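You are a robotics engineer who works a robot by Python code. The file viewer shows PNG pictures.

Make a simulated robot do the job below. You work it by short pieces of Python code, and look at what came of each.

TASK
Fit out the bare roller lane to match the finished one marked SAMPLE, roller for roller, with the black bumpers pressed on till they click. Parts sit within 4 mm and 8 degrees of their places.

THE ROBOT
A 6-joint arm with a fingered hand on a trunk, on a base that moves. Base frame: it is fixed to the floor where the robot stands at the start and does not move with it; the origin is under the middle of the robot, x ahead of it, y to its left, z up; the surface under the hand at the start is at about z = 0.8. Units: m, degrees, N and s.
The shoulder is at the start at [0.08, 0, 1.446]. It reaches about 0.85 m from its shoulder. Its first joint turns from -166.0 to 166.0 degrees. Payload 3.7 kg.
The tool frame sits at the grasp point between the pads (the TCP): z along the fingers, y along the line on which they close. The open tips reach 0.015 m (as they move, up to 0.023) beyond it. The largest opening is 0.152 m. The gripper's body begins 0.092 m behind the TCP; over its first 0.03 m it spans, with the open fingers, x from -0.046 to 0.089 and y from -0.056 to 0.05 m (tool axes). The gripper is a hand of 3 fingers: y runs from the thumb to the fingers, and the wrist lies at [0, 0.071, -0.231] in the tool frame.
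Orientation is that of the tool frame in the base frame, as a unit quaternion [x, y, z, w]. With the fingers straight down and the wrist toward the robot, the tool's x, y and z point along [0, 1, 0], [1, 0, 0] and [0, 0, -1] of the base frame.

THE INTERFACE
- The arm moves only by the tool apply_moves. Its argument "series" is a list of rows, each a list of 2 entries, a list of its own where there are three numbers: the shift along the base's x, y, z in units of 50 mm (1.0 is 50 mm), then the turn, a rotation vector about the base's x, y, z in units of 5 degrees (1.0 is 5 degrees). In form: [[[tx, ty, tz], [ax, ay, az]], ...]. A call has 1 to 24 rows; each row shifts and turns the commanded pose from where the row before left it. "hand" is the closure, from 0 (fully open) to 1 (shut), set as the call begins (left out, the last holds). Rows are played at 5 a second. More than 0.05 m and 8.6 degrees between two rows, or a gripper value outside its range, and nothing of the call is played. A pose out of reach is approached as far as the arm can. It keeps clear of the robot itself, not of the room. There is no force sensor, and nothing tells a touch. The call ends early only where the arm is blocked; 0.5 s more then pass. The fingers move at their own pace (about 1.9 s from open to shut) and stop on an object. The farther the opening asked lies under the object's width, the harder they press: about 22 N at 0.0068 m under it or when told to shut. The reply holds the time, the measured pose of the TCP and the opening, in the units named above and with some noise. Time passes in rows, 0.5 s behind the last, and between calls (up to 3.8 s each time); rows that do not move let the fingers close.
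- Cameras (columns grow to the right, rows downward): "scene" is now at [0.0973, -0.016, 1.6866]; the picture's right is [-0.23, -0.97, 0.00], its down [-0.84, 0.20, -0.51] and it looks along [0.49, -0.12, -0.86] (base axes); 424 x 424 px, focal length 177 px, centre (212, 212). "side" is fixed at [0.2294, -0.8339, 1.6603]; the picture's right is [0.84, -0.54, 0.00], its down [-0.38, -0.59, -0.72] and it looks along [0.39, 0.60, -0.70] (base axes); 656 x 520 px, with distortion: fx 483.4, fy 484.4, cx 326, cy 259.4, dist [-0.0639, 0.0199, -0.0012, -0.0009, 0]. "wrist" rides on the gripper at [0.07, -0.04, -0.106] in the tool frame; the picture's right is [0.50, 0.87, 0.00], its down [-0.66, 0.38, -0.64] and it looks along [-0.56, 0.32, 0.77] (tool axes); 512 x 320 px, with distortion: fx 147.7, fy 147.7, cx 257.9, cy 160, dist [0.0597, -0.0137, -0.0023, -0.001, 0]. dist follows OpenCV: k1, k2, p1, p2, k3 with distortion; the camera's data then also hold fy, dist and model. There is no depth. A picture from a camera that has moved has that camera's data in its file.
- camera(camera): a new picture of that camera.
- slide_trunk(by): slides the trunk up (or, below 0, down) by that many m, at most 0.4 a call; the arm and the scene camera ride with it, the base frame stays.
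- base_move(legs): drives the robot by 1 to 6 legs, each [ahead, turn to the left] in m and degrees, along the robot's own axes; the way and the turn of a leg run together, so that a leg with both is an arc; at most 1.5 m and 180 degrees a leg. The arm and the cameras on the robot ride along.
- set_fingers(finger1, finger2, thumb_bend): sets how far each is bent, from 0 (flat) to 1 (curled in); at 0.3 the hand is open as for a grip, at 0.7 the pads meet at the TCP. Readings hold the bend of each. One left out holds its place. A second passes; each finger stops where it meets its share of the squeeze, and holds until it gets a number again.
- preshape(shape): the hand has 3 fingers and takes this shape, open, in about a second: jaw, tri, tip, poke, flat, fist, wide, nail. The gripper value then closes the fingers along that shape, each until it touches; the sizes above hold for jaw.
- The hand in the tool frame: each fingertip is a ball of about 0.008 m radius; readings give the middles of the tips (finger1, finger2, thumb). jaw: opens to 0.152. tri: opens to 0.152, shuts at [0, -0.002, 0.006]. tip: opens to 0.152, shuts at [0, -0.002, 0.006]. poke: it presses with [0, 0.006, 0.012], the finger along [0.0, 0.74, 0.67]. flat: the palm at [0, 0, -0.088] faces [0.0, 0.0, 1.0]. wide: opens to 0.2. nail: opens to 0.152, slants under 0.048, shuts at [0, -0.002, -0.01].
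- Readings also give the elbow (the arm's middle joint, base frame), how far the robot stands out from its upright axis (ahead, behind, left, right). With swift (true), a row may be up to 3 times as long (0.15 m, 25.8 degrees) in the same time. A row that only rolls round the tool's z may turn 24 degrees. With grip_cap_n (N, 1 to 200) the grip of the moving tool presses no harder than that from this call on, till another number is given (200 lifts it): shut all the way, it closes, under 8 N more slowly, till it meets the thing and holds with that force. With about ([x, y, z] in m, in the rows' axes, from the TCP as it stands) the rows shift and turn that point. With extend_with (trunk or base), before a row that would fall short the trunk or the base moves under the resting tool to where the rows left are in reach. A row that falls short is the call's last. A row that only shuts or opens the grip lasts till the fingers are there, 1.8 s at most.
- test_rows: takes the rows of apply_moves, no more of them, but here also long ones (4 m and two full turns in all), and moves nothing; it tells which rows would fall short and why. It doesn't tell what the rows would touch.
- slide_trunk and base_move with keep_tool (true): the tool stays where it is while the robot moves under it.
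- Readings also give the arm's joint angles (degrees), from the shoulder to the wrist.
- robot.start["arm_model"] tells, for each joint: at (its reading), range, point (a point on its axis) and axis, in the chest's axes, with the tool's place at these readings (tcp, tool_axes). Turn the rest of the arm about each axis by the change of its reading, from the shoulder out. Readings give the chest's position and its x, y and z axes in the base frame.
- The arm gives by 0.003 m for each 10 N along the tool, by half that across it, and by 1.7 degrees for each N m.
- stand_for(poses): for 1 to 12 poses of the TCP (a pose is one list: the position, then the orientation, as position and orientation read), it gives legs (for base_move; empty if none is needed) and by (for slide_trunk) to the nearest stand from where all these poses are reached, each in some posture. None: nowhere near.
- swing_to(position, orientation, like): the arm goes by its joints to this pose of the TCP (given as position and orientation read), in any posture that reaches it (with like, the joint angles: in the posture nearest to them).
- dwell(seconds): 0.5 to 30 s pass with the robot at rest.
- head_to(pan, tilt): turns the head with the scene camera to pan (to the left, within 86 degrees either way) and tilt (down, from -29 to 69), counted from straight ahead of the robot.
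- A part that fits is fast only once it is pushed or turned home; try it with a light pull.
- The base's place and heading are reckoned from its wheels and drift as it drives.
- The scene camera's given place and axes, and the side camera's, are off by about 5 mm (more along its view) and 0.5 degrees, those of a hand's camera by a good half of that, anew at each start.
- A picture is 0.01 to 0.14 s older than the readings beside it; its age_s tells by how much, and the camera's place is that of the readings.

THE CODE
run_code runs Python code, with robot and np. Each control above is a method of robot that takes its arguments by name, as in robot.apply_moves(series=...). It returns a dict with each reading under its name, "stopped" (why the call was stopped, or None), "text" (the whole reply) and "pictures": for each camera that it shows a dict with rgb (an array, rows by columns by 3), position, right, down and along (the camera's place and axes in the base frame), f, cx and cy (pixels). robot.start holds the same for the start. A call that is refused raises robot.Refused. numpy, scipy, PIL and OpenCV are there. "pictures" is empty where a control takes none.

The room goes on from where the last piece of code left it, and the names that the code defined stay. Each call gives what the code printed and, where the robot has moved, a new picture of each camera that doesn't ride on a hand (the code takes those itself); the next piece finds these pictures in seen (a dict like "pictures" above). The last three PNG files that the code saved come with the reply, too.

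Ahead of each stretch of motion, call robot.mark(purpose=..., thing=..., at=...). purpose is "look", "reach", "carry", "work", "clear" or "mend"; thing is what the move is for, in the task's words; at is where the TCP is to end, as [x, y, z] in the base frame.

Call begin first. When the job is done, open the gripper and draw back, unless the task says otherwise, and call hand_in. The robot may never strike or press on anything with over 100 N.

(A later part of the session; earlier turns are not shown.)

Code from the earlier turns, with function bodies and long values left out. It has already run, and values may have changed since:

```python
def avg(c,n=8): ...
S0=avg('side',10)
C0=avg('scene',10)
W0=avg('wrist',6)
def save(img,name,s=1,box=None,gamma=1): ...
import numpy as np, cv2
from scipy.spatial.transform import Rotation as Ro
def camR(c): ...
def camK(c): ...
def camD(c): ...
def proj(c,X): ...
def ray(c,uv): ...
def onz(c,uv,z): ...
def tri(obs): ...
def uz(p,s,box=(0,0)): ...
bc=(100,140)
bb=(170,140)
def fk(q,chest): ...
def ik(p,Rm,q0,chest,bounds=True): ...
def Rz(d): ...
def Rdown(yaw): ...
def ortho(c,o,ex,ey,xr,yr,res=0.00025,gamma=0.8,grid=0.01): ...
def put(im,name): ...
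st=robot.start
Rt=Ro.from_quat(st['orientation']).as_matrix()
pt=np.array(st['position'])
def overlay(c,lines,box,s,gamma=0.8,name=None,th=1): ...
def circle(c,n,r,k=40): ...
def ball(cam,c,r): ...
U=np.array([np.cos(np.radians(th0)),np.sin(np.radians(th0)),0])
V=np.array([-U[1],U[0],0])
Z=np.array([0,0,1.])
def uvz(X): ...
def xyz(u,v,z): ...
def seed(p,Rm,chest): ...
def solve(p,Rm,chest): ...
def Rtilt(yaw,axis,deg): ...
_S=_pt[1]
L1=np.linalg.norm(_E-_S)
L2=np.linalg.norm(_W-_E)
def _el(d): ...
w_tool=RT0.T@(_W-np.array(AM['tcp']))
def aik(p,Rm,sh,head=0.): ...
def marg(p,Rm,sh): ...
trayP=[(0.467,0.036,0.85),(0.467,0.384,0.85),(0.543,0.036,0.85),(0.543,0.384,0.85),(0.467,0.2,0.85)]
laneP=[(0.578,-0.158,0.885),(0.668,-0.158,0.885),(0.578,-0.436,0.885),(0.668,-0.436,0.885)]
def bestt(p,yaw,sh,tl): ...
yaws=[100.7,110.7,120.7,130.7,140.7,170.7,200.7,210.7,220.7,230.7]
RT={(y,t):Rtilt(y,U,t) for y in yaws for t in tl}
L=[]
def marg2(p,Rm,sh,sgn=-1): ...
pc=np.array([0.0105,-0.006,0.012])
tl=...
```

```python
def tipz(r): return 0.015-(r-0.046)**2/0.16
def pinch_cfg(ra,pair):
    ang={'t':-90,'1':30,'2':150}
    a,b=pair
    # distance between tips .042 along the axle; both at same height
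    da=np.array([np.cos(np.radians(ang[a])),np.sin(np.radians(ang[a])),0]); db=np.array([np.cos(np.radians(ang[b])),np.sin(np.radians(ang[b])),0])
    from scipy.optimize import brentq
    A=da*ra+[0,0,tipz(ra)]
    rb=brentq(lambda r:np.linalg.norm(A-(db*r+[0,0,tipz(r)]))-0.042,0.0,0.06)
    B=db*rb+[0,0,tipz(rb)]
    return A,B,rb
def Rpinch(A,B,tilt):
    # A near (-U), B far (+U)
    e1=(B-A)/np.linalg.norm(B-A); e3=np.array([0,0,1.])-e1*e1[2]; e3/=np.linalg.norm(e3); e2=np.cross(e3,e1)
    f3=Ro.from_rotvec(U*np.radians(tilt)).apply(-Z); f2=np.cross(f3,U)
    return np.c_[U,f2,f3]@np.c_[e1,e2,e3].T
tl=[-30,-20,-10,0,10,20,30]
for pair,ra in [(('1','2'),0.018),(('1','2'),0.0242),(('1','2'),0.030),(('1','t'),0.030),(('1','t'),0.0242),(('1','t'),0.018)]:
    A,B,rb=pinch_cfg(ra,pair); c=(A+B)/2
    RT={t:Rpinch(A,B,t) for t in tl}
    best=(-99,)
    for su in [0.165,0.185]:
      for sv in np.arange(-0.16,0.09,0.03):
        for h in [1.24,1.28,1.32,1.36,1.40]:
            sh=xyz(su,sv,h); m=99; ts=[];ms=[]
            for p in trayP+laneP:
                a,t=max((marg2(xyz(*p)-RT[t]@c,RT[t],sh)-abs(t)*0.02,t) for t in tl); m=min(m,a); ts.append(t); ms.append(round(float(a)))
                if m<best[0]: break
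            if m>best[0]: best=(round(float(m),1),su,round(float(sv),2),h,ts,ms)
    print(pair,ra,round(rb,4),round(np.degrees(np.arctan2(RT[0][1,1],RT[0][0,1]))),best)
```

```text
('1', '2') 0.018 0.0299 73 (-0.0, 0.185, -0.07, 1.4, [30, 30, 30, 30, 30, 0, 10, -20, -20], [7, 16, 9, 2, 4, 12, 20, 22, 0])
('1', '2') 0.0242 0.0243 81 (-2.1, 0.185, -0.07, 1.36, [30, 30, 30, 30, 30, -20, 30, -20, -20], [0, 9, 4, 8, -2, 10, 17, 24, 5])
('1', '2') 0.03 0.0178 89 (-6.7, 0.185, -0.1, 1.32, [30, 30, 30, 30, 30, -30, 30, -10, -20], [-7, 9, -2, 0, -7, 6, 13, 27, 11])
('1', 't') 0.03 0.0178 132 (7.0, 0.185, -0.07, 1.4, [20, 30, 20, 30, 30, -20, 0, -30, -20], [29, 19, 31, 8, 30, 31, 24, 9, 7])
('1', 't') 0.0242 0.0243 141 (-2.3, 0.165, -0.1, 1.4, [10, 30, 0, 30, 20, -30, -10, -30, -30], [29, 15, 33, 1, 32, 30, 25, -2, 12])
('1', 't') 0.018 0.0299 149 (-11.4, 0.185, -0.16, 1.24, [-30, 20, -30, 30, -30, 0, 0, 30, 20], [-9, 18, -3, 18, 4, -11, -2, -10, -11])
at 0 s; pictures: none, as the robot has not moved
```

```python
tl=sorted(range(-30,31,5),key=abs)
trayA=[(u,0.036+0.058*k,0.85) for u in (0.467,0.543) for k in (0,2,4,6)]
laneA=[(u,-0.436+0.0463*k,0.885) for u in (0.578,0.668) for k in (0,2,4,6)]
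for ra in [0.027,0.030,0.033,0.036]:
    A,B,rb=pinch_cfg(ra,('1','t')); c=(A+B)/2
    RT={t:Rpinch(A,B,t) for t in tl}
    out=[]
    for su in [0.165,0.185]:
      for sv in np.arange(-0.14,0.03,0.02):
        for h in [1.28,1.31,1.34,1.37,1.40]:
            sh=xyz(su,sv,h); ts=[]
            for p in [laneA[0],laneA[4],trayA[7]]+trayA+laneA:
                for t in tl:
                    if marg2(xyz(*p)-RT[t]@c,RT[t],sh)>3: break
                else: t=None
                if t is None: break
                ts.append(t)
            if t is not None: out.append((int(np.sum(np.array(ts[3:])**2)),su,round(float(sv),2),h,ts[3:]))
    print(ra,round(rb,4),round(np.degrees(np.arctan2(RT[0][1,1],RT[0][0,1]))),len(out))
    for o in sorted(out)[:3]: print('   ',o)
```

```text
0.027 0.0214 137 2
    (2700, 0.165, -0.08, 1.4, [0, 0, 0, 15, 0, 0, 5, 30, -30, -20, 0, 0, -15, -5, 0, 0])
    (2850, 0.185, -0.1, 1.4, [0, 0, 0, 20, 0, 0, 5, 30, -30, -15, 0, 0, -20, 0, 0, 0])
0.03 0.0178 132 9
    (1900, 0.185, -0.08, 1.4, [0, 0, 0, 15, 0, 0, 5, 30, -25, -10, 0, 0, -5, 0, 0, 0])
    (1950, 0.165, -0.08, 1.37, [0, 0, 0, 15, 0, 0, 0, 30, -25, -10, 0, 0, -10, 0, 0, 0])
    (2025, 0.185, -0.06, 1.37, [0, 0, 0, 10, 0, 0, 0, 20, -30, -20, 0, 0, -15, 0, 0, 0])
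0.033 0.0138 127 16
    (1275, 0.185, -0.06, 1.34, [0, 5, 0, 10, 0, 0, 0, 20, -25, -10, 0, 0, -5, 0, 0, 0])
    (1375, 0.185, -0.08, 1.34, [0, 5, 0, 10, 0, 0, 0, 25, -25, 0, 0, 0, 0, 0, 0, 0])
    (1375, 0.185, -0.06, 1.37, [0, 0, 0, 10, 0, 0, 0, 25, -20, -5, 0, 0, -15, 0, 0, 0])
0.036 0.009 121 6
    (1650, 0.185, -0.08, 1.34, [5, 15, 0, 15, 0, 0, 5, 30, -5, 0, 0, 0, -15, 0, 0, 0])
    (2375, 0.185, -0.06, 1.31, [20, 25, 20, 10, 0, 0, 0, 20, -15, 0, 0, 0, -15, 0, 0, 0])
    (2575, 0.165, -0.08, 1.31, [20, 20, 0, 15, 0, 0, 5, 30, 0, 0, 0, 0, -25, 0, 0, 0])
at 0 s; pictures: none, as the robot has not moved
```

```python
PL=[('label',(0.66,0.41,0.85),201.5),('labelUp',(0.66,0.41,0.91),201.5),('labelP',(0.537,-0.30,0.85),111.5),('railF',(0.722,0.18,0.855),111.5),('railN',(0.628,0.17,0.855),111.5),('railFP',(0.668,-0.297,0.88),111.5),('railNP',(0.578,-0.297,0.88),111.5),('bL',(0.732,0.385,0.845),185),('mid',(0.60,0.0,0.93),111.5)]
out=[]
for su in [0.16,0.17,0.18]:
  for sv in np.arange(0.03,0.15,0.015):
    for h in np.arange(1.16,1.36,0.02):
        sh=xyz(su,sv,h); ms=[float(marg2(xyz(*p),Rdown(y),sh)) for n,p,y in PL]
        out.append((round(min(ms),1),su,round(float(sv),3),round(float(h),2),[round(m) for m in ms]))
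for o in sorted(out)[::-1][:10]: print(o)
for i in range(3):
    p=robot.camera(camera='wrist')['pictures']['wrist']; print(p['position'],p['along'],p['right'])
```

```text
(-2.0, 0.18, 0.045, 1.24, [-1, -1, -1, 17, 3, 18, 7, 1, -2])
(-2.5, 0.18, 0.06, 1.26, [-2, -2, 5, 17, 7, 18, 9, 2, 2])
(-2.7, 0.18, 0.06, 1.24, [-2, -3, 1, 18, 2, 17, 8, 6, -1])
(-3.2, 0.17, 0.06, 1.24, [-3, -3, 2, 16, 4, 17, 9, 0, 0])
(-3.3, 0.17, 0.06, 1.22, [-3, -3, -2, 17, 0, 17, 6, 4, -3])
(-3.6, 0.18, 0.075, 1.28, [-3, -4, 6, 16, 10, 14, 9, 3, 5])
(-3.8, 0.18, 0.075, 1.26, [-3, -4, 5, 18, 6, 15, 8, 7, 2])
(-3.8, 0.17, 0.045, 1.22, [-1, -2, -4, 16, 1, 18, 4, -4, -4])
(-4.0, 0.18, 0.075, 1.24, [-3, -4, 3, 18, 2, 16, 7, 9, 0])
(-4.0, 0.18, 0.06, 1.22, [-2, -3, -3, 16, -2, 16, 5, 8, -4])
[0.4956 0.0636 1.03  ] [ 0.3216 -0.5575 -0.7653] [ 0.8662  0.4997 -0.    ]
[0.4956 0.0636 1.03  ] [ 0.3216 -0.5575 -0.7653] [ 0.8662  0.4997 -0.    ]
[0.4956 0.0636 1.03  ] [ 0.3216 -0.5575 -0.7653] [ 0.8662  0.4997 -0.    ]
at 0 s; pictures: none, as the robot has not moved
```

```python
PL=[('label',(0.66,0.41,0.85),141.5),('labelUp',(0.66,0.41,0.91),141.5),('labelP',(0.537,-0.30,0.85),51.5),('mid0',(0.58,0.0,0.93),100),('railF',(0.722,0.18,0.855),111.5),('railN',(0.628,0.17,0.855),111.5),('railFP',(0.668,-0.297,0.88),111.5),('railNP',(0.578,-0.297,0.88),111.5),('bL',(0.732,0.385,0.845),175),('mid',(0.60,0.0,0.93),111.5)]
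out=[]
for su in [0.16,0.17,0.18]:
  for sv in np.arange(0.03,0.15,0.015):
    for h in np.arange(1.16,1.36,0.02):
        sh=xyz(su,sv,h); ms=[float(marg2(xyz(*p),Rdown(y),sh)) for n,p,y in PL]
        out.append((round(min(ms),1),su,round(float(sv),3),round(float(h),2),[round(m) for m in ms]))
for o in sorted(out)[::-1][:10]: print(o)
save(S0['rgb'],'a.png',14,(240,150,300,190),0.6)
save(C0['rgb'],'b.png',20,(115,185,160,230),0.6)
save(S0['rgb'],'c.png',16,(280,350,335,410),0.5)
```

```text
(4.7, 0.18, 0.105, 1.3, [12, 17, 16, 5, 16, 14, 5, 8, 5, 10])
(2.9, 0.18, 0.12, 1.28, [16, 21, 16, 3, 19, 9, 4, 6, 11, 8])
(2.6, 0.17, 0.105, 1.28, [12, 17, 17, 3, 16, 11, 4, 8, 4, 8])
(1.8, 0.18, 0.105, 1.28, [14, 19, 18, 2, 18, 9, 8, 7, 8, 7])
(1.0, 0.18, 0.135, 1.26, [20, 18, 15, 1, 21, 3, 1, 5, 15, 6])
(0.8, 0.17, 0.12, 1.26, [16, 20, 16, 1, 18, 5, 2, 7, 10, 6])
(0.7, 0.18, 0.09, 1.28, [11, 16, 20, 1, 17, 10, 11, 8, 5, 6])
(0.7, 0.16, 0.105, 1.26, [11, 16, 16, 1, 15, 8, 3, 8, 3, 6])
(-0.0, 0.18, 0.12, 1.26, [18, 19, 18, 0, 20, 4, 7, 6, 13, 5])
(-0.2, 0.17, 0.105, 1.26, [14, 18, 18, 0, 17, 6, 7, 7, 8, 5])
at 0 s; pictures: a.png, b.png, c.png
```

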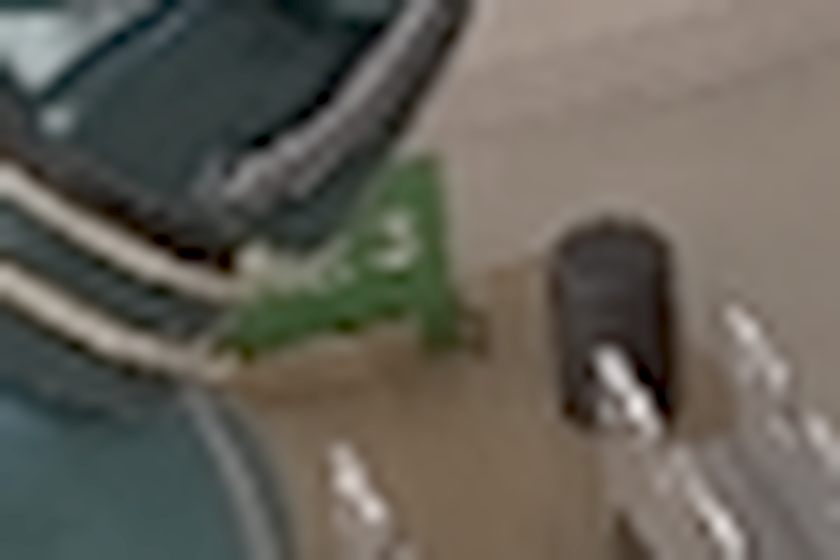

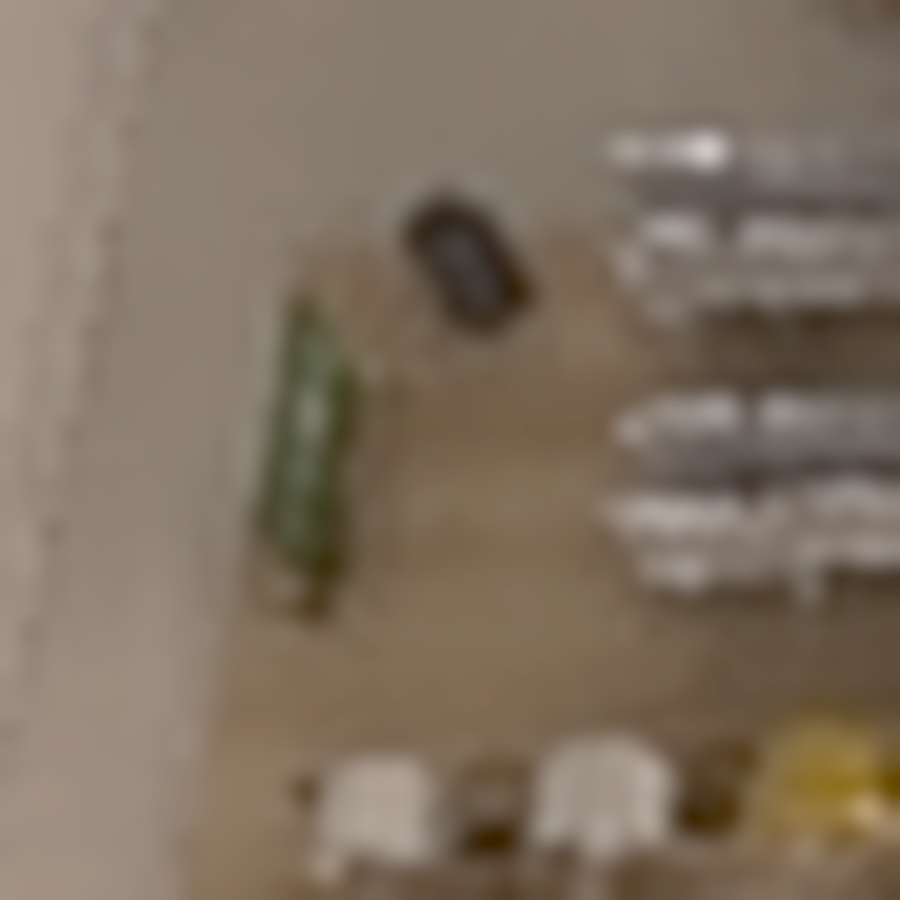

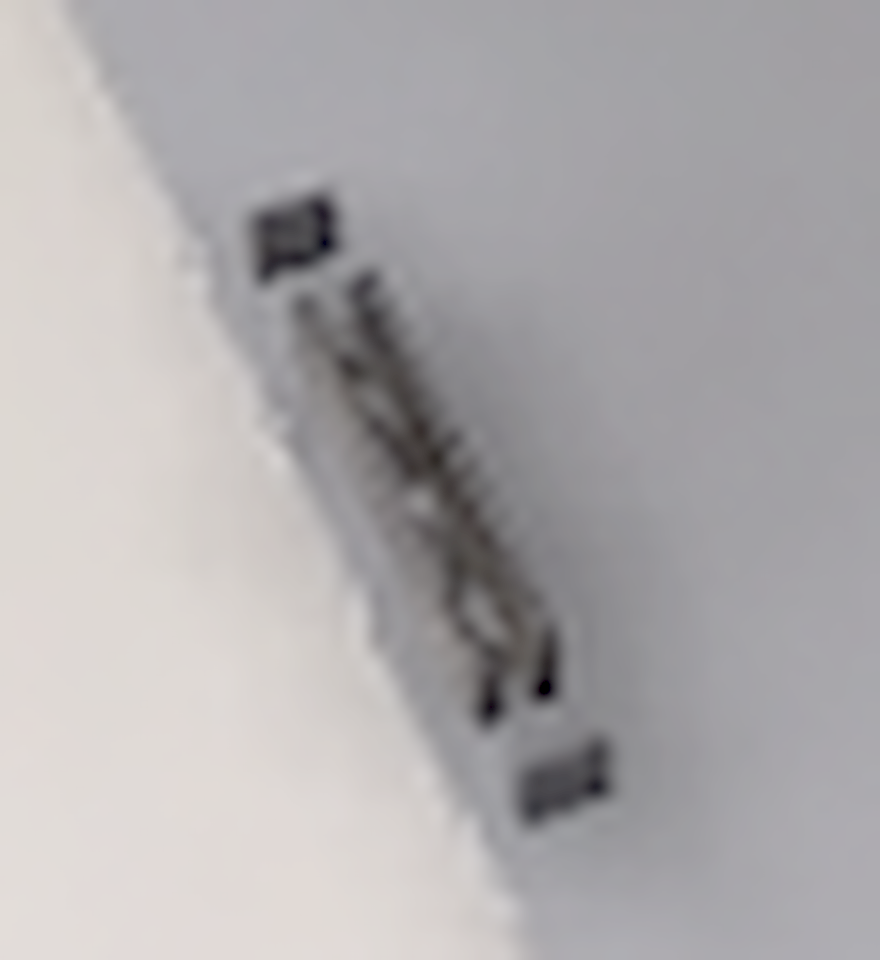

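```python
bx=(0,170)
for p in [(140,803),(450,692),(742,598)]: print('floor line',uvz(onz(S0,uz(p,3.5,bx),0.0)))
for p in [(600,60),(690,28)]: print('table left edge',uvz(onz(S0,uz(p,3.5,bx),0.8)))
for p in [(55,695),(100,440),(152,185)]: print('table left edge scene',uvz(onz(C0,uz(p,6,bc),0.8)))
print('label top far', uvz(tri([(S0,uz((438,155),14,(240,150))),(C0,uz((297,298),20,(115,185)))])[0]))
print('label bot far', uvz(tri([(S0,uz((452,350),14,(240,150))),(C0,uz((355,370),20,(115,185)))])[0]))
print('label top near', uvz(onz(C0,uz((265,530),20,(115,185)),0.85)))
for p in [(347,20),(347,80),(347,140)]:
    d=ray(S0,np.array(p,float)); print('corner ray',[uvz(S0['position']+d*((u-S0['position']@U)/(d@U))) for u in (1.0,1.02)])
for p in [(1305,865),(1000,500)]: print('table back',uvz(onz(S0,uz(p,3,(160,130)),0.8)))
```

```text
floor line [-0.2827  0.5086  0.    ]
floor line [0.0583 0.5223 0.    ]
floor line [0.4041 0.52   0.    ]
table left edge [0.4083 0.5003 0.8   ]
table left edge [0.491  0.5161 0.8   ]
table left edge scene [0.4032 0.5031 0.8   ]
table left edge scene [0.6543 0.5156 0.8   ]
table left edge scene [0.9873 0.5245 0.8   ]
label top far [0.7069 0.4282 0.8552]
label bot far [0.709  0.4288 0.8079]
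label top near [0.6307 0.4258 0.85  ]
corner ray [array([1.    , 0.5286, 1.1955]), array([1.02  , 0.5697, 1.181 ])]
corner ray [array([1.    , 0.5173, 1.0209]), array([1.02  , 0.5581, 1.0009])]
corner ray [array([1.    , 0.5037, 0.818 ]), array([1.02  , 0.5441, 0.7916])]
table back [ 1.0168 -0.5907  0.8   ]
table back [ 1.0285 -0.2512  0.8   ]
at 0 s; pictures: none, as the robot has not moved
```

```python
for sh in [xyz(0.178,0.105,1.30),xyz(0.18,0.085,1.30),xyz(0.18,0.085,1.27)]:
  print(uvz(sh))
  for t in [0,-5,-10,-15,10]:
    Rm=Rtilt(201.5,V,t); Rp=Rz(-90)@Rm
    o=[]
    for p,R_ in [((0.667,0.425,0.855),Rm),((0.667,0.425,0.92),Rm),((0.537,-0.30,0.855),Rp)]:
        q,e=aik(xyz(*p),R_,sh); o.append(None if q is None else q[[3,4,5,6]].round(0))
    print(t,Rm[:,2].round(2),o)
```

```text
[0.178 0.105 1.3  ]
0 [ 0.  0. -1.] [array([  61.,   -2.,  -62., -177.]), array([  70.,   -2.,  -74., -177.]), array([  77.,   -8.,  -70., -168.])]
-5 [ 0.09 -0.01 -1.  ] [array([  67.,   -5.,  -60., -176.]), array([  76.,   -5.,  -72., -177.]), array([  81.,  -13.,  -68., -167.])]
-10 [ 0.17 -0.03 -0.98] [array([  71.,   -9.,  -57., -175.]), array([  80.,   -8.,  -69., -177.]), array([  83.,  -17.,  -65., -165.])]
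-15 [ 0.26 -0.04 -0.97] [array([  75.,  -13.,  -54., -174.]), array([  84.,  -12.,  -66., -177.]), array([  86.,  -22.,  -61., -164.])]
10 [-0.17  0.03 -0.98] [array([  44.,    4.,  -63., -179.]), array([  56.,    4.,  -76., -178.]), array([  67.,   -1.,  -74., -169.])]
[0.18  0.085 1.3  ]
0 [ 0.  0. -1.] [array([  57.,   -3.,  -60., -175.]), array([  67.,   -3.,  -72., -175.]), array([  82.,   -9.,  -73., -166.])]
-5 [ 0.09 -0.01 -1.  ] [array([  63.,   -7.,  -58., -174.]), array([  72.,   -6.,  -70., -175.]), array([  85.,  -14.,  -70., -166.])]
-10 [ 0.17 -0.03 -0.98] [array([  67.,  -11.,  -56., -172.]), array([  77.,  -10.,  -68., -175.]), array([  88.,  -18.,  -67., -164.])]
-15 [ 0.26 -0.04 -0.97] [array([  71.,  -15.,  -53., -171.]), array([  81.,  -14.,  -64., -174.]), array([  90.,  -23.,  -63., -162.])]
10 [-0.17  0.03 -0.98] [array([  37.,    3.,  -59., -177.]), array([  51.,    3.,  -73., -176.]), array([  73.,   -1.,  -77., -168.])]
[0.18  0.085 1.27 ]
0 [ 0.  0. -1.] [array([  62.,   -3.,  -66., -175.]), array([  70.,   -3.,  -77., -176.]), array([  86.,   -9.,  -78., -167.])]
-5 [ 0.09 -0.01 -1.  ] [array([  68.,   -7.,  -64., -174.]), array([  75.,   -6.,  -75., -176.]), array([  89.,  -13.,  -76., -167.])]
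-10 [ 0.17 -0.03 -0.98] [array([  72.,  -10.,  -61., -174.]), array([  80.,  -10.,  -73., -176.]), array([  92.,  -18.,  -72., -166.])]
-15 [ 0.26 -0.04 -0.97] [array([  76.,  -14.,  -58., -173.]), array([  84.,  -13.,  -69., -176.]), array([  94.,  -22.,  -69., -165.])]
10 [-0.17  0.03 -0.98] [array([  45.,    3.,  -66., -176.]), array([  55.,    3.,  -78., -176.]), array([  77.,   -1.,  -82., -168.])]
at 0 s; pictures: none, as the robot has not moved
```

```python
LOG=[]; PICS={'S0':S0,'C0':C0,'W0':W0}
W0['tcp']=(pt,Rt); W0['tips']=st['fingertips']
cur={}
def rd(r,show=True):
    global cur
    cur={k:v for k,v in r.items() if k not in('pictures','text')}
    LOG.append(cur)
    if show:
        print('stopped',r['stopped'],'| t',r['time'],'pos',np.array(r['position']),'uvz',uvz(r['position']),'open',r['opening'],'bend',r['bend'])
        print('  q',r['joint angles'],'chest',r['chest position'],'base',r['robot x, y, heading'],'tips',r['fingertips'])
    return r
robot.mark(purpose='reach',thing='green lane label',at=list(xyz(0.667,0.427,0.855)))
r=rd(robot.base_move(legs=[[0.04,22],[0.087,0]]))
print(r['text'])
```

```text
stopped None | t 2.9 pos [0.6186 0.2427 0.9242] uvz [0.5712 0.3395 0.9242] open 0.1521 bend [0.3, 0.3, 0.3]
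  q [0.6, 50.4, 0.0, 24.7, -0.4, -115.1, -0.6] chest [0.1192, 0.0405, 1.4459] base [0.1199, 0.0402, 22.1] tips [[0.0722, 0.042, 0.0054], [-0.0732, 0.0417, 0.0057], [0.0, -0.0836, 0.0055]]
time: 2.9
position: [0.6186, 0.2427, 0.9242]
orientation: [0.556, 0.831, -0.001, -0.001]
opening: 0.1521
shape: jaw
bend: [0.3, 0.3, 0.3]
fingertips: [[0.0722, 0.042, 0.0054], [-0.0732, 0.0417, 0.0057], [0.0, -0.0836, 0.0055]]
joint angles: [0.6, 50.4, 0.0, 24.7, -0.4, -115.1, -0.6]
elbow: [0.458, 0.1789, 1.2553]
trunk travel left (down, up): [-0.806, 0.034]
robot x, y, heading: [0.1199, 0.0402, 22.1]
stands out: [0.661, 0.268, 0.304, 0.304]
chest position: [0.1192, 0.0405, 1.4459]
chest axes: [[0.9236, 0.3834, -0.0003], [-0.3834, 0.9236, 0.0001], [0.0003, 0.0, 1.0]]
head pan, tilt: [-13.4, 59.4]
at 3 s; pictures: scene, side
```

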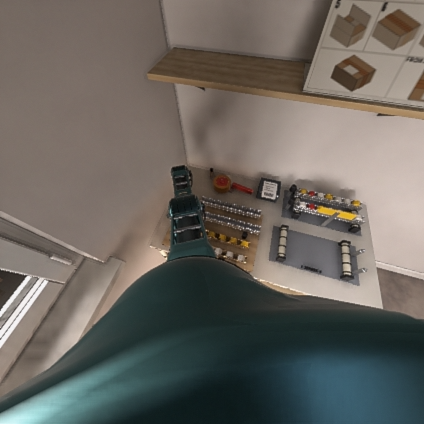

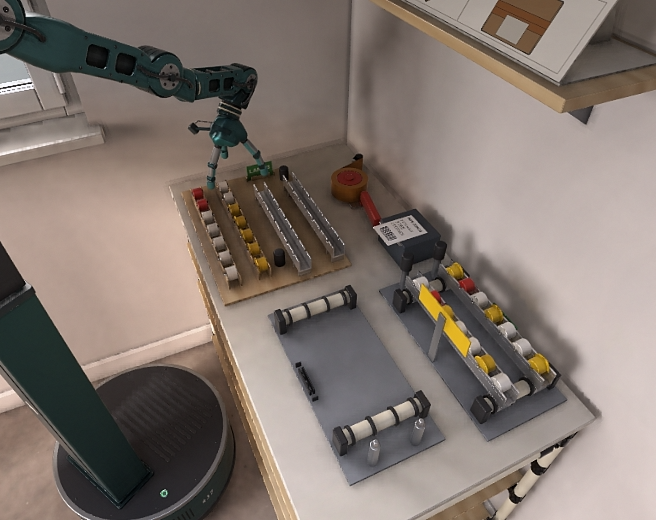

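```python
def snap(name,c='wrist',n=5):
    q=avg(c,n); q['tcp']=(np.array(cur['position']),Ro.from_quat(cur['orientation']).as_matrix()); q['tips']=cur['fingertips']; q['cur']=dict(cur)
    PICS[name]=q; globals()[name]=q
    if c=='wrist':
        p,R_=q['tcp']; print(name,'cam in tool',R_.T@(q['position']-p),Ro.from_matrix(R_.T@camR(q).T).as_rotvec(degrees=True))
    return q
print(Rt.T@(W0['position']-pt),Ro.from_matrix(Rt.T@camR(W0).T).as_rotvec(degrees=True))
snap('W1'); snap('S1','side',8); snap('C1','scene',8)
save(W1['rgb'],'a.png',3,None,0.7)
save(S1['rgb'],'b.png',7,(170,140,370,315),0.7)
save(C1['rgb'],'c.png',7,(170,165,390,295),0.8)
```

```text
[ 0.0684 -0.0427 -0.1073] [-36.2723 -20.9515  57.4619]
W1 cam in tool [ 0.0687 -0.0418 -0.1056] [-36.3871 -20.8595  57.4077]
at 3 s; pictures: a.png, b.png, c.png
```

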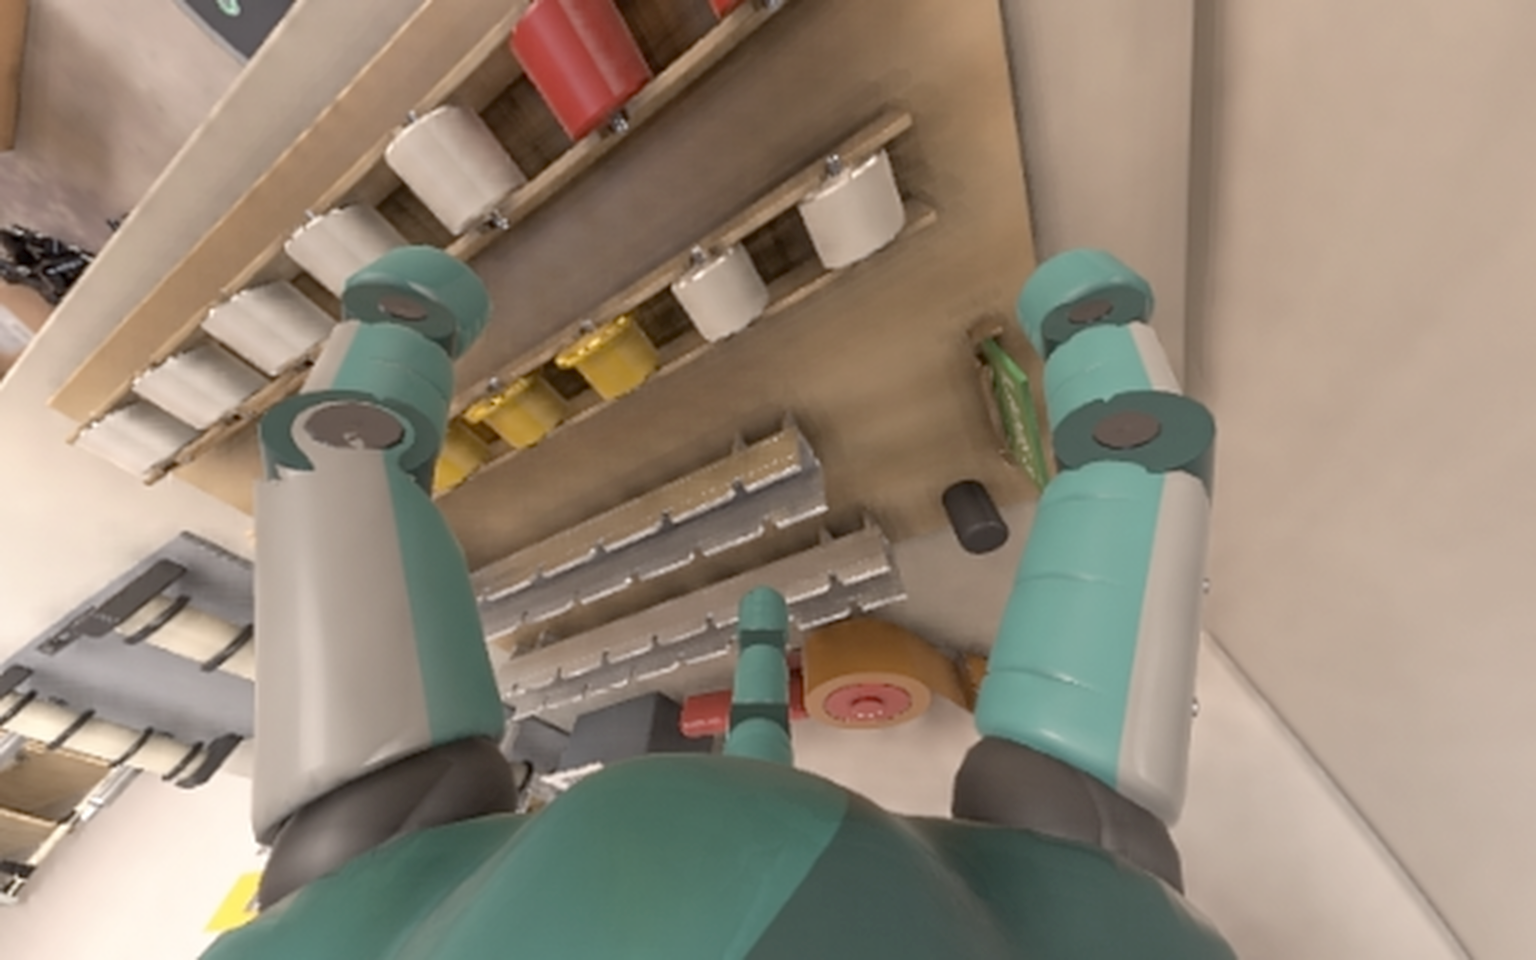

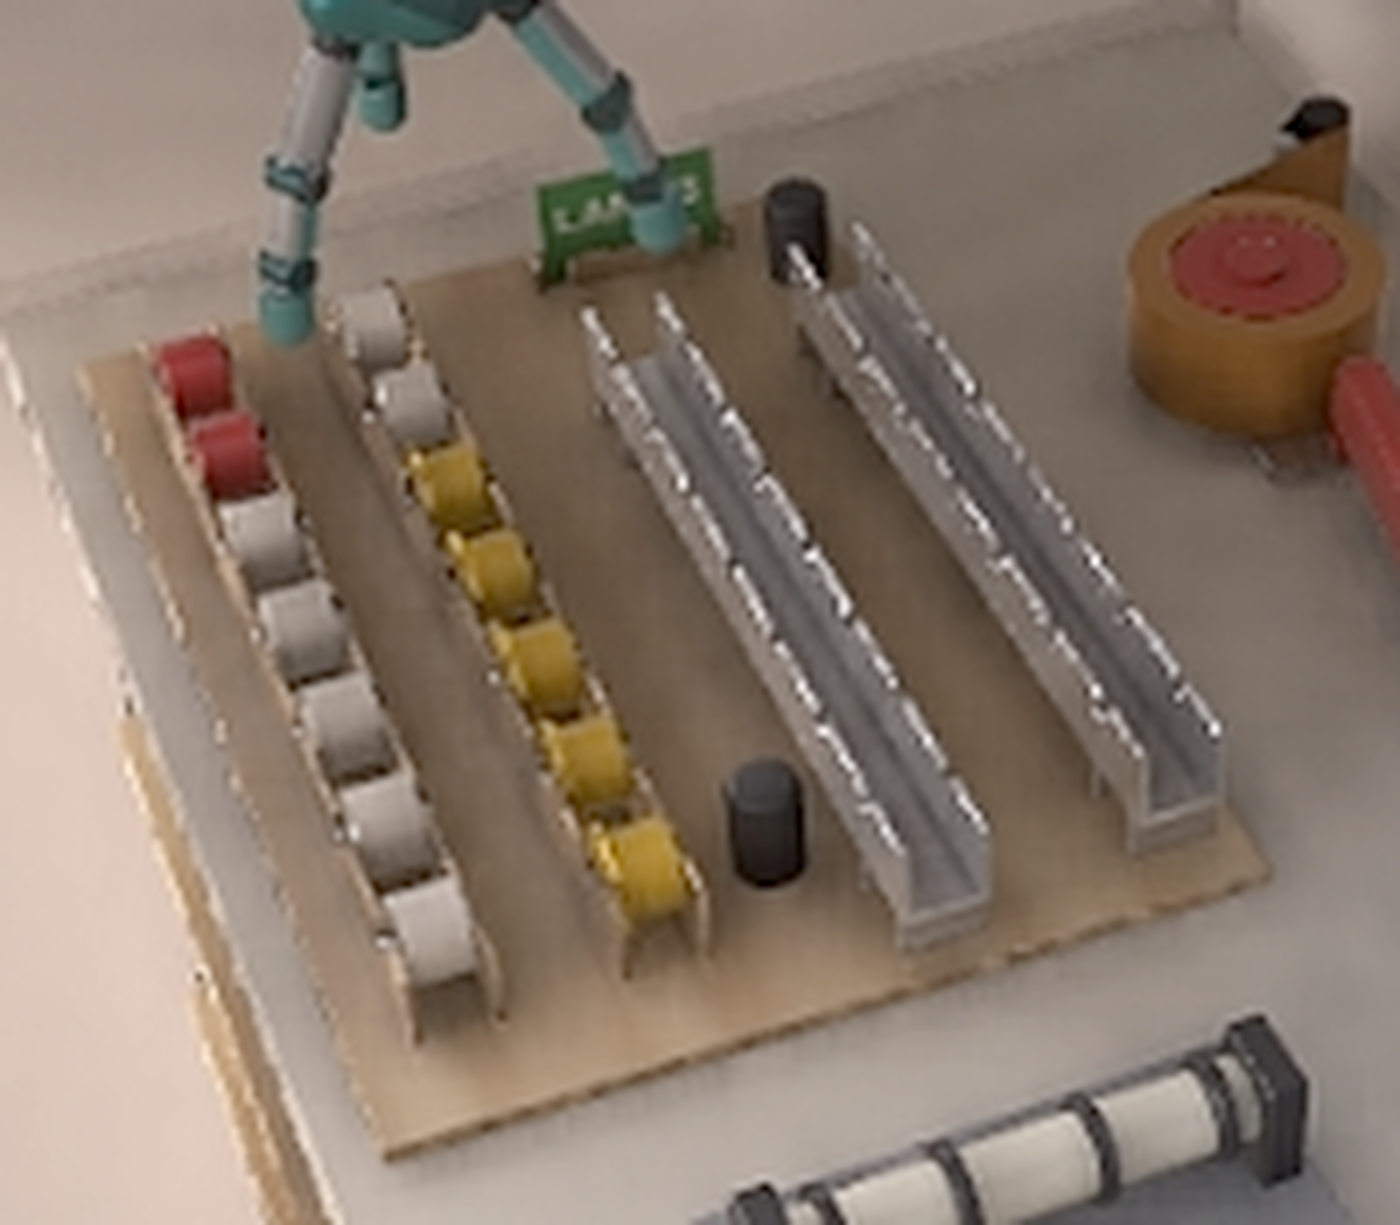

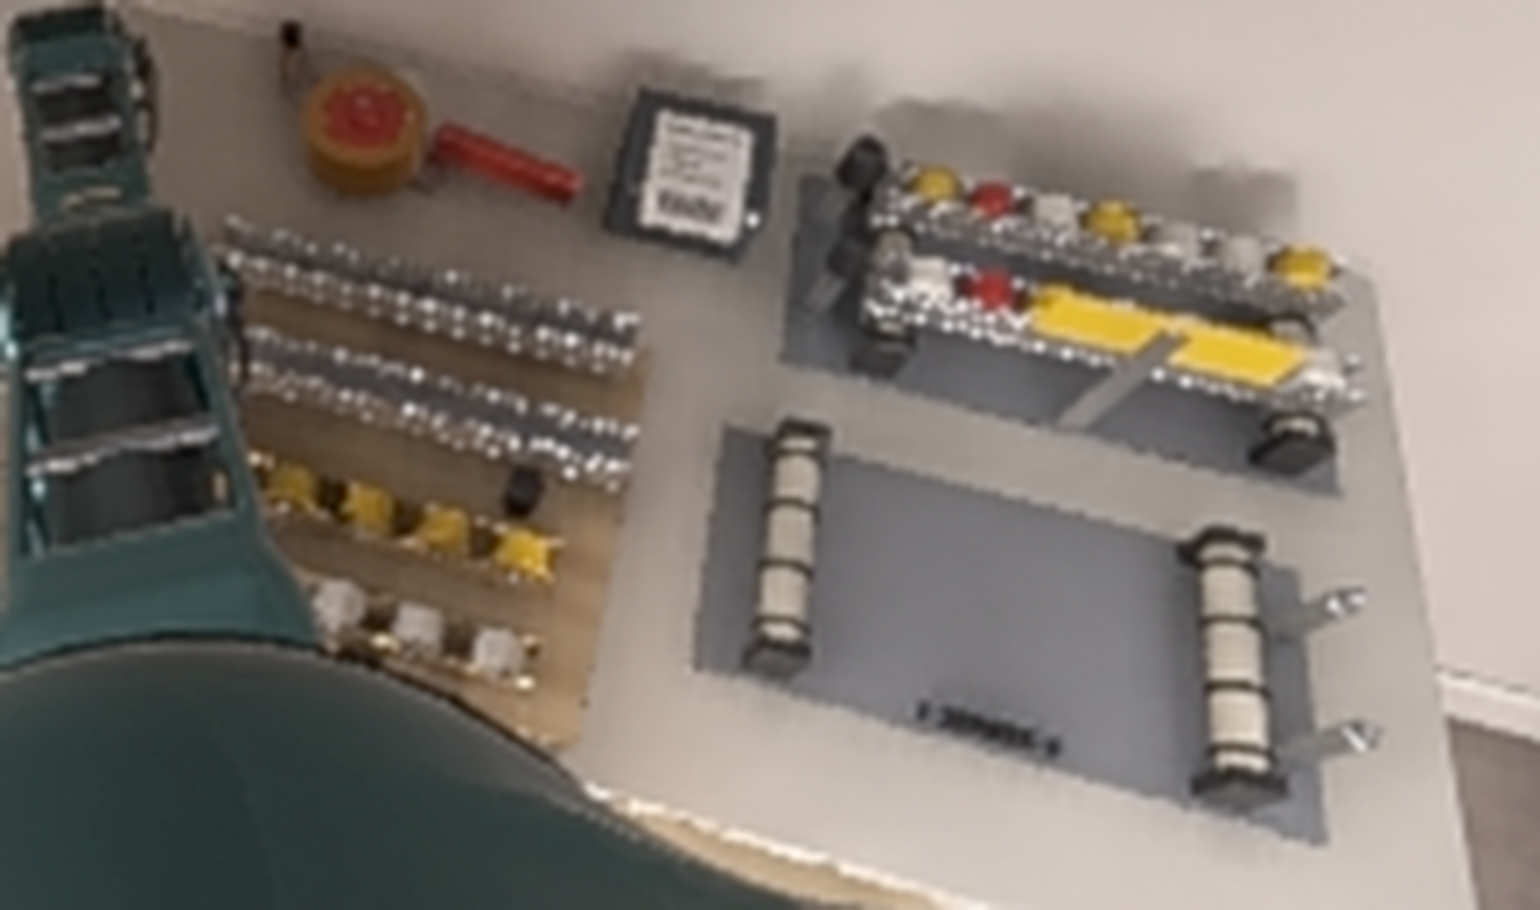

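```python
lib4=r'''
from scipy.spatial.transform import Slerp
from scipy.ndimage import gaussian_filter1d
def meas():
    return np.array(cur['position']),Ro.from_quat(cur['orientation']).as_matrix()
def shoulder():
    ax=np.array(cur['chest axes']); return np.array(cur['chest position'])+ax.T@_S
def plan(p0,R0_,wps,vmax=0.04,amax=7.5,smooth=0.5,ease=1.0):
    "wps: list of (p,R[,speed factor]); returns list of poses, one a row"
    P=[np.array(p0)]+[np.array(w[0],float) for w in wps]; Rs=[R0_]+[w[1] for w in wps]
    sp=[w[2] if len(w)>2 else 1 for w in wps]
    T=[0]
    for i in range(len(wps)):
        a=np.degrees(np.linalg.norm(Ro.from_matrix(Rs[i+1]@Rs[i].T).as_rotvec()))
        T.append(T[-1]+max(np.linalg.norm(P[i+1]-P[i])/(vmax*sp[i]),a/amax,1e-3))
    T=np.array(T); tot=T[-1]
    e=min(ease,tot)
    n=int(np.ceil(tot+e-1e-6)); n=max(n,1)
    tt=np.linspace(0,1,400); ef=max(e/n,1e-3)
    vel=np.minimum(1,np.minimum(tt/ef,(1-tt)/ef)); s=np.cumsum(vel); s=(s-s[0])/(s[-1]-s[0])*tot
    S=np.interp(np.arange(1,n+1)/n,tt,s)
    g=np.linspace(0,tot,600); PP=np.stack([np.interp(g,T,np.array(P)[:,k]) for k in range(3)],1)
    if smooth and len(wps)>1:
        m=599; ext=np.r_[2*PP[0]-PP[:0:-1],PP,2*PP[-1]-PP[-2::-1]]
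        PP=gaussian_filter1d(ext,smooth/tot*599,axis=0,mode='nearest')[m:m+600]
    sl=Slerp(T,Ro.from_matrix(Rs))
    out=[(np.array([np.interp(x,g,PP[:,k]) for k in range(3)]),sl(min(x,tot)).as_matrix()) for x in S]
    out[-1]=(P[-1],Rs[-1])
    return out
def torows(p0,R0_,poses):
    rows=[]
    for p,R_ in poses:
        rows.append([((p-p0)/0.05).round(5).tolist(),(Ro.from_matrix(R_@R0_.T).as_rotvec(degrees=True)/5).round(5).tolist()]); p0,R0_=p,R_
    return rows
def check(poses,sh=None,verbose=True):
    sh=shoulder() if sh is None else sh; Q=[];E=[]
    for p,R_ in poses:
        q,e=aik(p,R_,sh)
        if q is None: print('   out of reach',uvz(p),round(e,4)); return False
        Q.append(q);E.append(e)
    Q=np.array(Q); E=np.array(E)
    if verbose: print('   rows',len(poses),'q4 min %.0f q6 min %.0f max %.0f q7 %.0f..%.0f maxstep %.0f elbow z %.2f'%(Q[:,3].min(),Q[:,5].min(),Q[:,5].max(),Q[:,6].min(),Q[:,6].max(),np.abs(np.diff(Q,axis=0)).max() if len(Q)>1 else 0,E[:,2].min()))
    return Q[:,5].min()>-115 and np.abs(Q[:,6]).max()<172
def go(wps,hand=None,dry=False,cap=None,show=True,**kw):
    global CMD
    poses=plan(CMD[0],CMD[1],wps,**kw); ok=check(poses,verbose=show)
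    rows=torows(CMD[0],CMD[1],poses)
    if dry:
        print(robot.test_rows(series=rows[:24])['text'][:600]); return poses
    for i in range(0,len(rows),24):
        a=dict(series=rows[i:i+24])
        if hand is not None: a['hand']=hand
        if cap is not None: a['grip_cap_n']=cap
        r=robot.apply_moves(**a); rd(r,show and (i+24>=len(rows) or r['stopped']))
        if r['stopped']:
            print('STOPPED',r['text']); CMD=meas(); raise RuntimeError('stopped')
    CMD=poses[-1]
    p,R_=meas()
    print('   err mm',(uvz(p-CMD[0])*1000).round(1),'deg',Ro.from_matrix(R_@CMD[1].T).as_rotvec(degrees=True).round(2))
    return r
def hv(op): return float(np.clip(1-op/0.152,0,1))
'''
open('lib4.py','w').write(lib4); exec(lib4)
CMD=meas()
print('label near top',uvz(tri([(S1,uz((538,188),7,bb)),(W1,uz((1026,378),3))])[0]))
Rlab=Rtilt(141.0,U,6)
wp=[(xyz(0.615,0.345,1.0),Rtilt(100,U,4)),(xyz(0.665,0.42,1.05),Rlab)]
ps=go(wp,dry=True)
print([uvz(p+R_@w_tool).round(3)[1] for p,R_ in ps])
```

```text
label near top [0.6306 0.4279 0.8555]
   rows 17 q4 min 25 q6 min -120 max -87 q7 -114..-4 maxstep 8 elbow z 1.21
would fall short: row 2, 4, 6, 8 (row 2: joint 5 at its end (1 is at the shoulder); short by 0.005 m and 4.0 degrees; another posture of the arm reaches the last pose; with extend_with the robot looks for a place from which the rows are in reach)
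fingertips at the last pose, as now bent (base frame): [[0.645, 0.276, 1.038], [0.736, 0.389, 1.052], [0.788, 0.254, 1.038]]
[np.float64(0.38), np.float64(0.387), np.float64(0.392), np.float64(0.396), np.float64(0.399), np.float64(0.402), np.float64(0.403), np.float64(0.402), np.float64(0.401), np.float64(0.399), np.float64(0.398), np.float64(0.405), np.float64(0.412), np.float64(0.418), np.float64(0.424), np.float64(0.429), np.float64(0.431)]
at 3 s; pictures: scene, side
```

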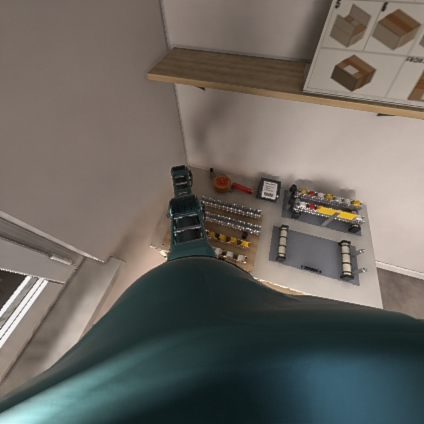

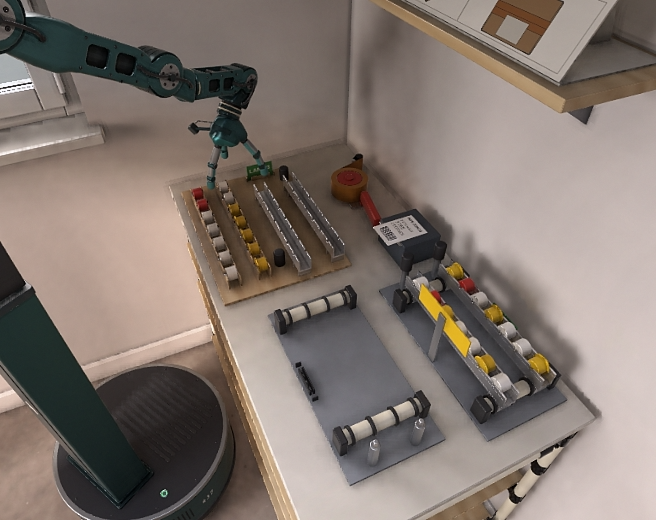

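```python
def RR(yaw,tu=0,tv=0): return Ro.from_rotvec(U*np.radians(tu)+V*np.radians(tv)).as_matrix()@Rdown(yaw)
wp=[(xyz(0.605,0.35,0.955),RR(55,5,-7)),(xyz(0.635,0.37,1.005),RR(100,6,-5)),(xyz(0.668,0.422,1.05),Rlab)]
ps=go(wp,dry=True)
if check(ps[1:]):
    r=go(wp,hand=hv(0.04))
    snap('W2'); save(W2['rgb'],'a.png',3,None,0.7); snap('S2','side',4)
```

```text
rows 17 q4 min 28 q6 min -119 max -86 q7 -114..-4 maxstep 8 elbow z 1.22
would fall short: row 2, 4 (row 2: joint 5 at its end (1 is at the shoulder); short by 0.01 m and 8.0 degrees; another posture of the arm reaches the last pose; with extend_with the robot looks for a place from which the rows are in reach)
fingertips at the last pose, as now bent (base frame): [[0.648, 0.278, 1.038], [0.74, 0.391, 1.052], [0.792, 0.256, 1.038]]
   rows 16 q4 min 35 q6 min -119 max -86 q7 -114..-11 maxstep 8 elbow z 1.22
at 3 s; pictures: scene, side
```

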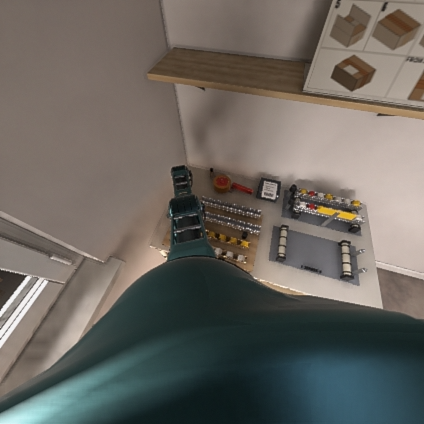

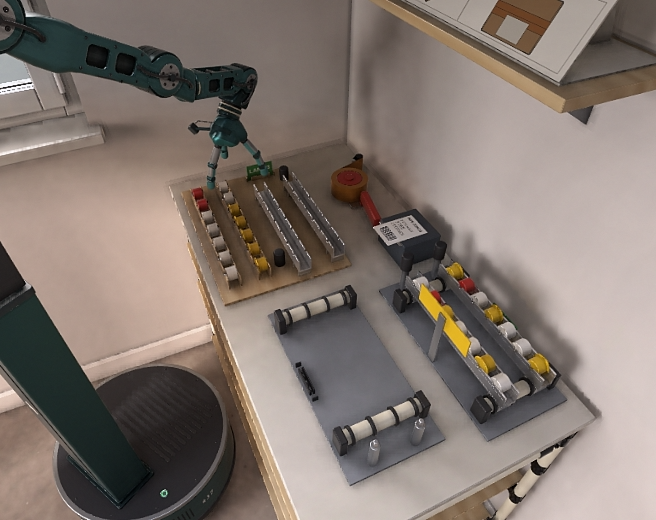

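```python
from scipy.optimize import minimize
def pm(poses,sh):
    return np.array([marg2(p,R_,sh) for p,R_ in poses])
def fixvia(wps,free,sh=None,m0=2.5,start=None,zlow=0.0,**kw):
    sh=shoulder() if sh is None else sh; start=CMD if start is None else start
    def mk(x):
        w=list(wps)
        for k,i in enumerate(free):
            d=x[5*k:5*k+5]
            w[i]=(wps[i][0]+xyz(d[0],d[1],max(d[2],-zlow*100))*0.01,Ro.from_rotvec((U*d[3]+V*d[4])*np.radians(2)).as_matrix()@wps[i][1])+tuple(wps[i][2:])
        return w
    def dense(w):
        out=[]; a=start
        for b in w:
            sl=Slerp([0,1],Ro.from_matrix([a[1],b[1]])); ts=np.linspace(0,1,6)[1:]
            for t,R_ in zip(ts,sl(ts).as_matrix()): out.append((a[0]+(b[0]-a[0])*t,R_))
            a=b
        return out
    def f(x):
        m=pm(dense(mk(x)),sh); return (x**2).sum()+3*(np.maximum(0,m0-m)**2).sum()
    s=minimize(f,np.zeros(5*len(free)),method='BFGS',options=dict(maxiter=40,eps=1e-3))
    w=mk(s.x); print('   via shift',s.x.round(1),'margins',pm(plan(start[0],start[1],w,**kw),sh).round(0))
    return w
wp=[(xyz(0.605,0.35,0.945),RR(50,3,-3)),(xyz(0.645,0.38,1.0),RR(100,6,-2)),(xyz(0.668,0.422,1.05),Rlab)]
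wp=fixvia(wp,[0,1])
ps=go(wp,dry=True)
print([float(uvz(p+R_@w_tool).round(3)[1]) for p,R_ in ps]); print([uvz(w[0]) for w in wp])
```

```text
via shift [ 1.4  0.6 -0.   1.7 -1.3 -0.  -0.  -0.  -0.  -0. ] margins [ 0.  1.  2.  4.  5.  5.  6.  8.  9. 11. 12. 13. 14. 15. 16. 16. 16.]
   rows 17 q4 min 24 q6 min -114 max -86 q7 -114..-4 maxstep 7 elbow z 1.24
every row is in reach
fingertips at the last pose, as now bent (base frame): [[0.648, 0.278, 1.038], [0.739, 0.391, 1.052], [0.792, 0.256, 1.038]]
[0.38, 0.385, 0.388, 0.39, 0.395, 0.402, 0.408, 0.413, 0.417, 0.42, 0.423, 0.426, 0.429, 0.431, 0.432, 0.433, 0.433]
[array([0.6189, 0.356 , 0.945 ]), array([0.645, 0.38 , 1.   ]), array([0.668, 0.422, 1.05 ])]
at 3 s; pictures: scene, side
```

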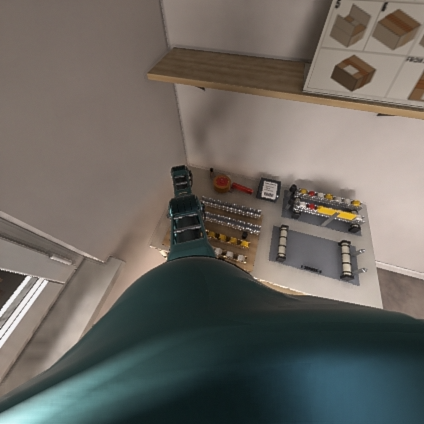

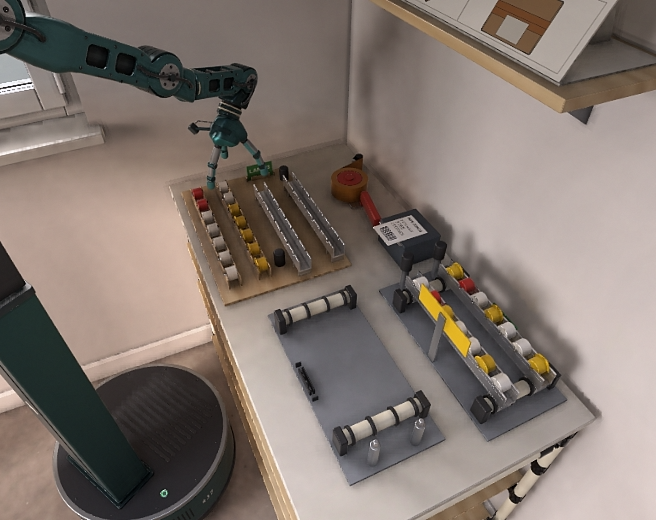

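```python
r=go(wp,hand=hv(0.04))
snap('W2'); save(W2['rgb'],'a.png',3,None,0.7); snap('S2','side',4)
save(S2['rgb'],'b.png',5,(170,0,370,220),0.7)
```

```text
rows 17 q4 min 24 q6 min -114 max -86 q7 -114..-4 maxstep 7 elbow z 1.24
stopped None | t 6.8 pos [0.7265 0.3087 1.0477] uvz [0.6671 0.422  1.0477] open 0.0382 bend [0.6, 0.6, 0.6]
  q [-5.9, 48.7, 0.0, 56.6, -31.9, -85.5, -114.2] chest [0.1187, 0.0405, 1.4459] base [0.1197, 0.0401, 22.1] tips [[0.0248, 0.014, 0.0065], [-0.0243, 0.0141, 0.006], [-0.0001, -0.0286, 0.0059]]
   err mm [-0.9  0.  -2.3] deg [0.06 0.12 0.39]
W2 cam in tool [ 0.071  -0.0396 -0.1072] [-36.0861 -20.9496  57.4476]
at 7 s; pictures: scene, side, a.png, b.png
```

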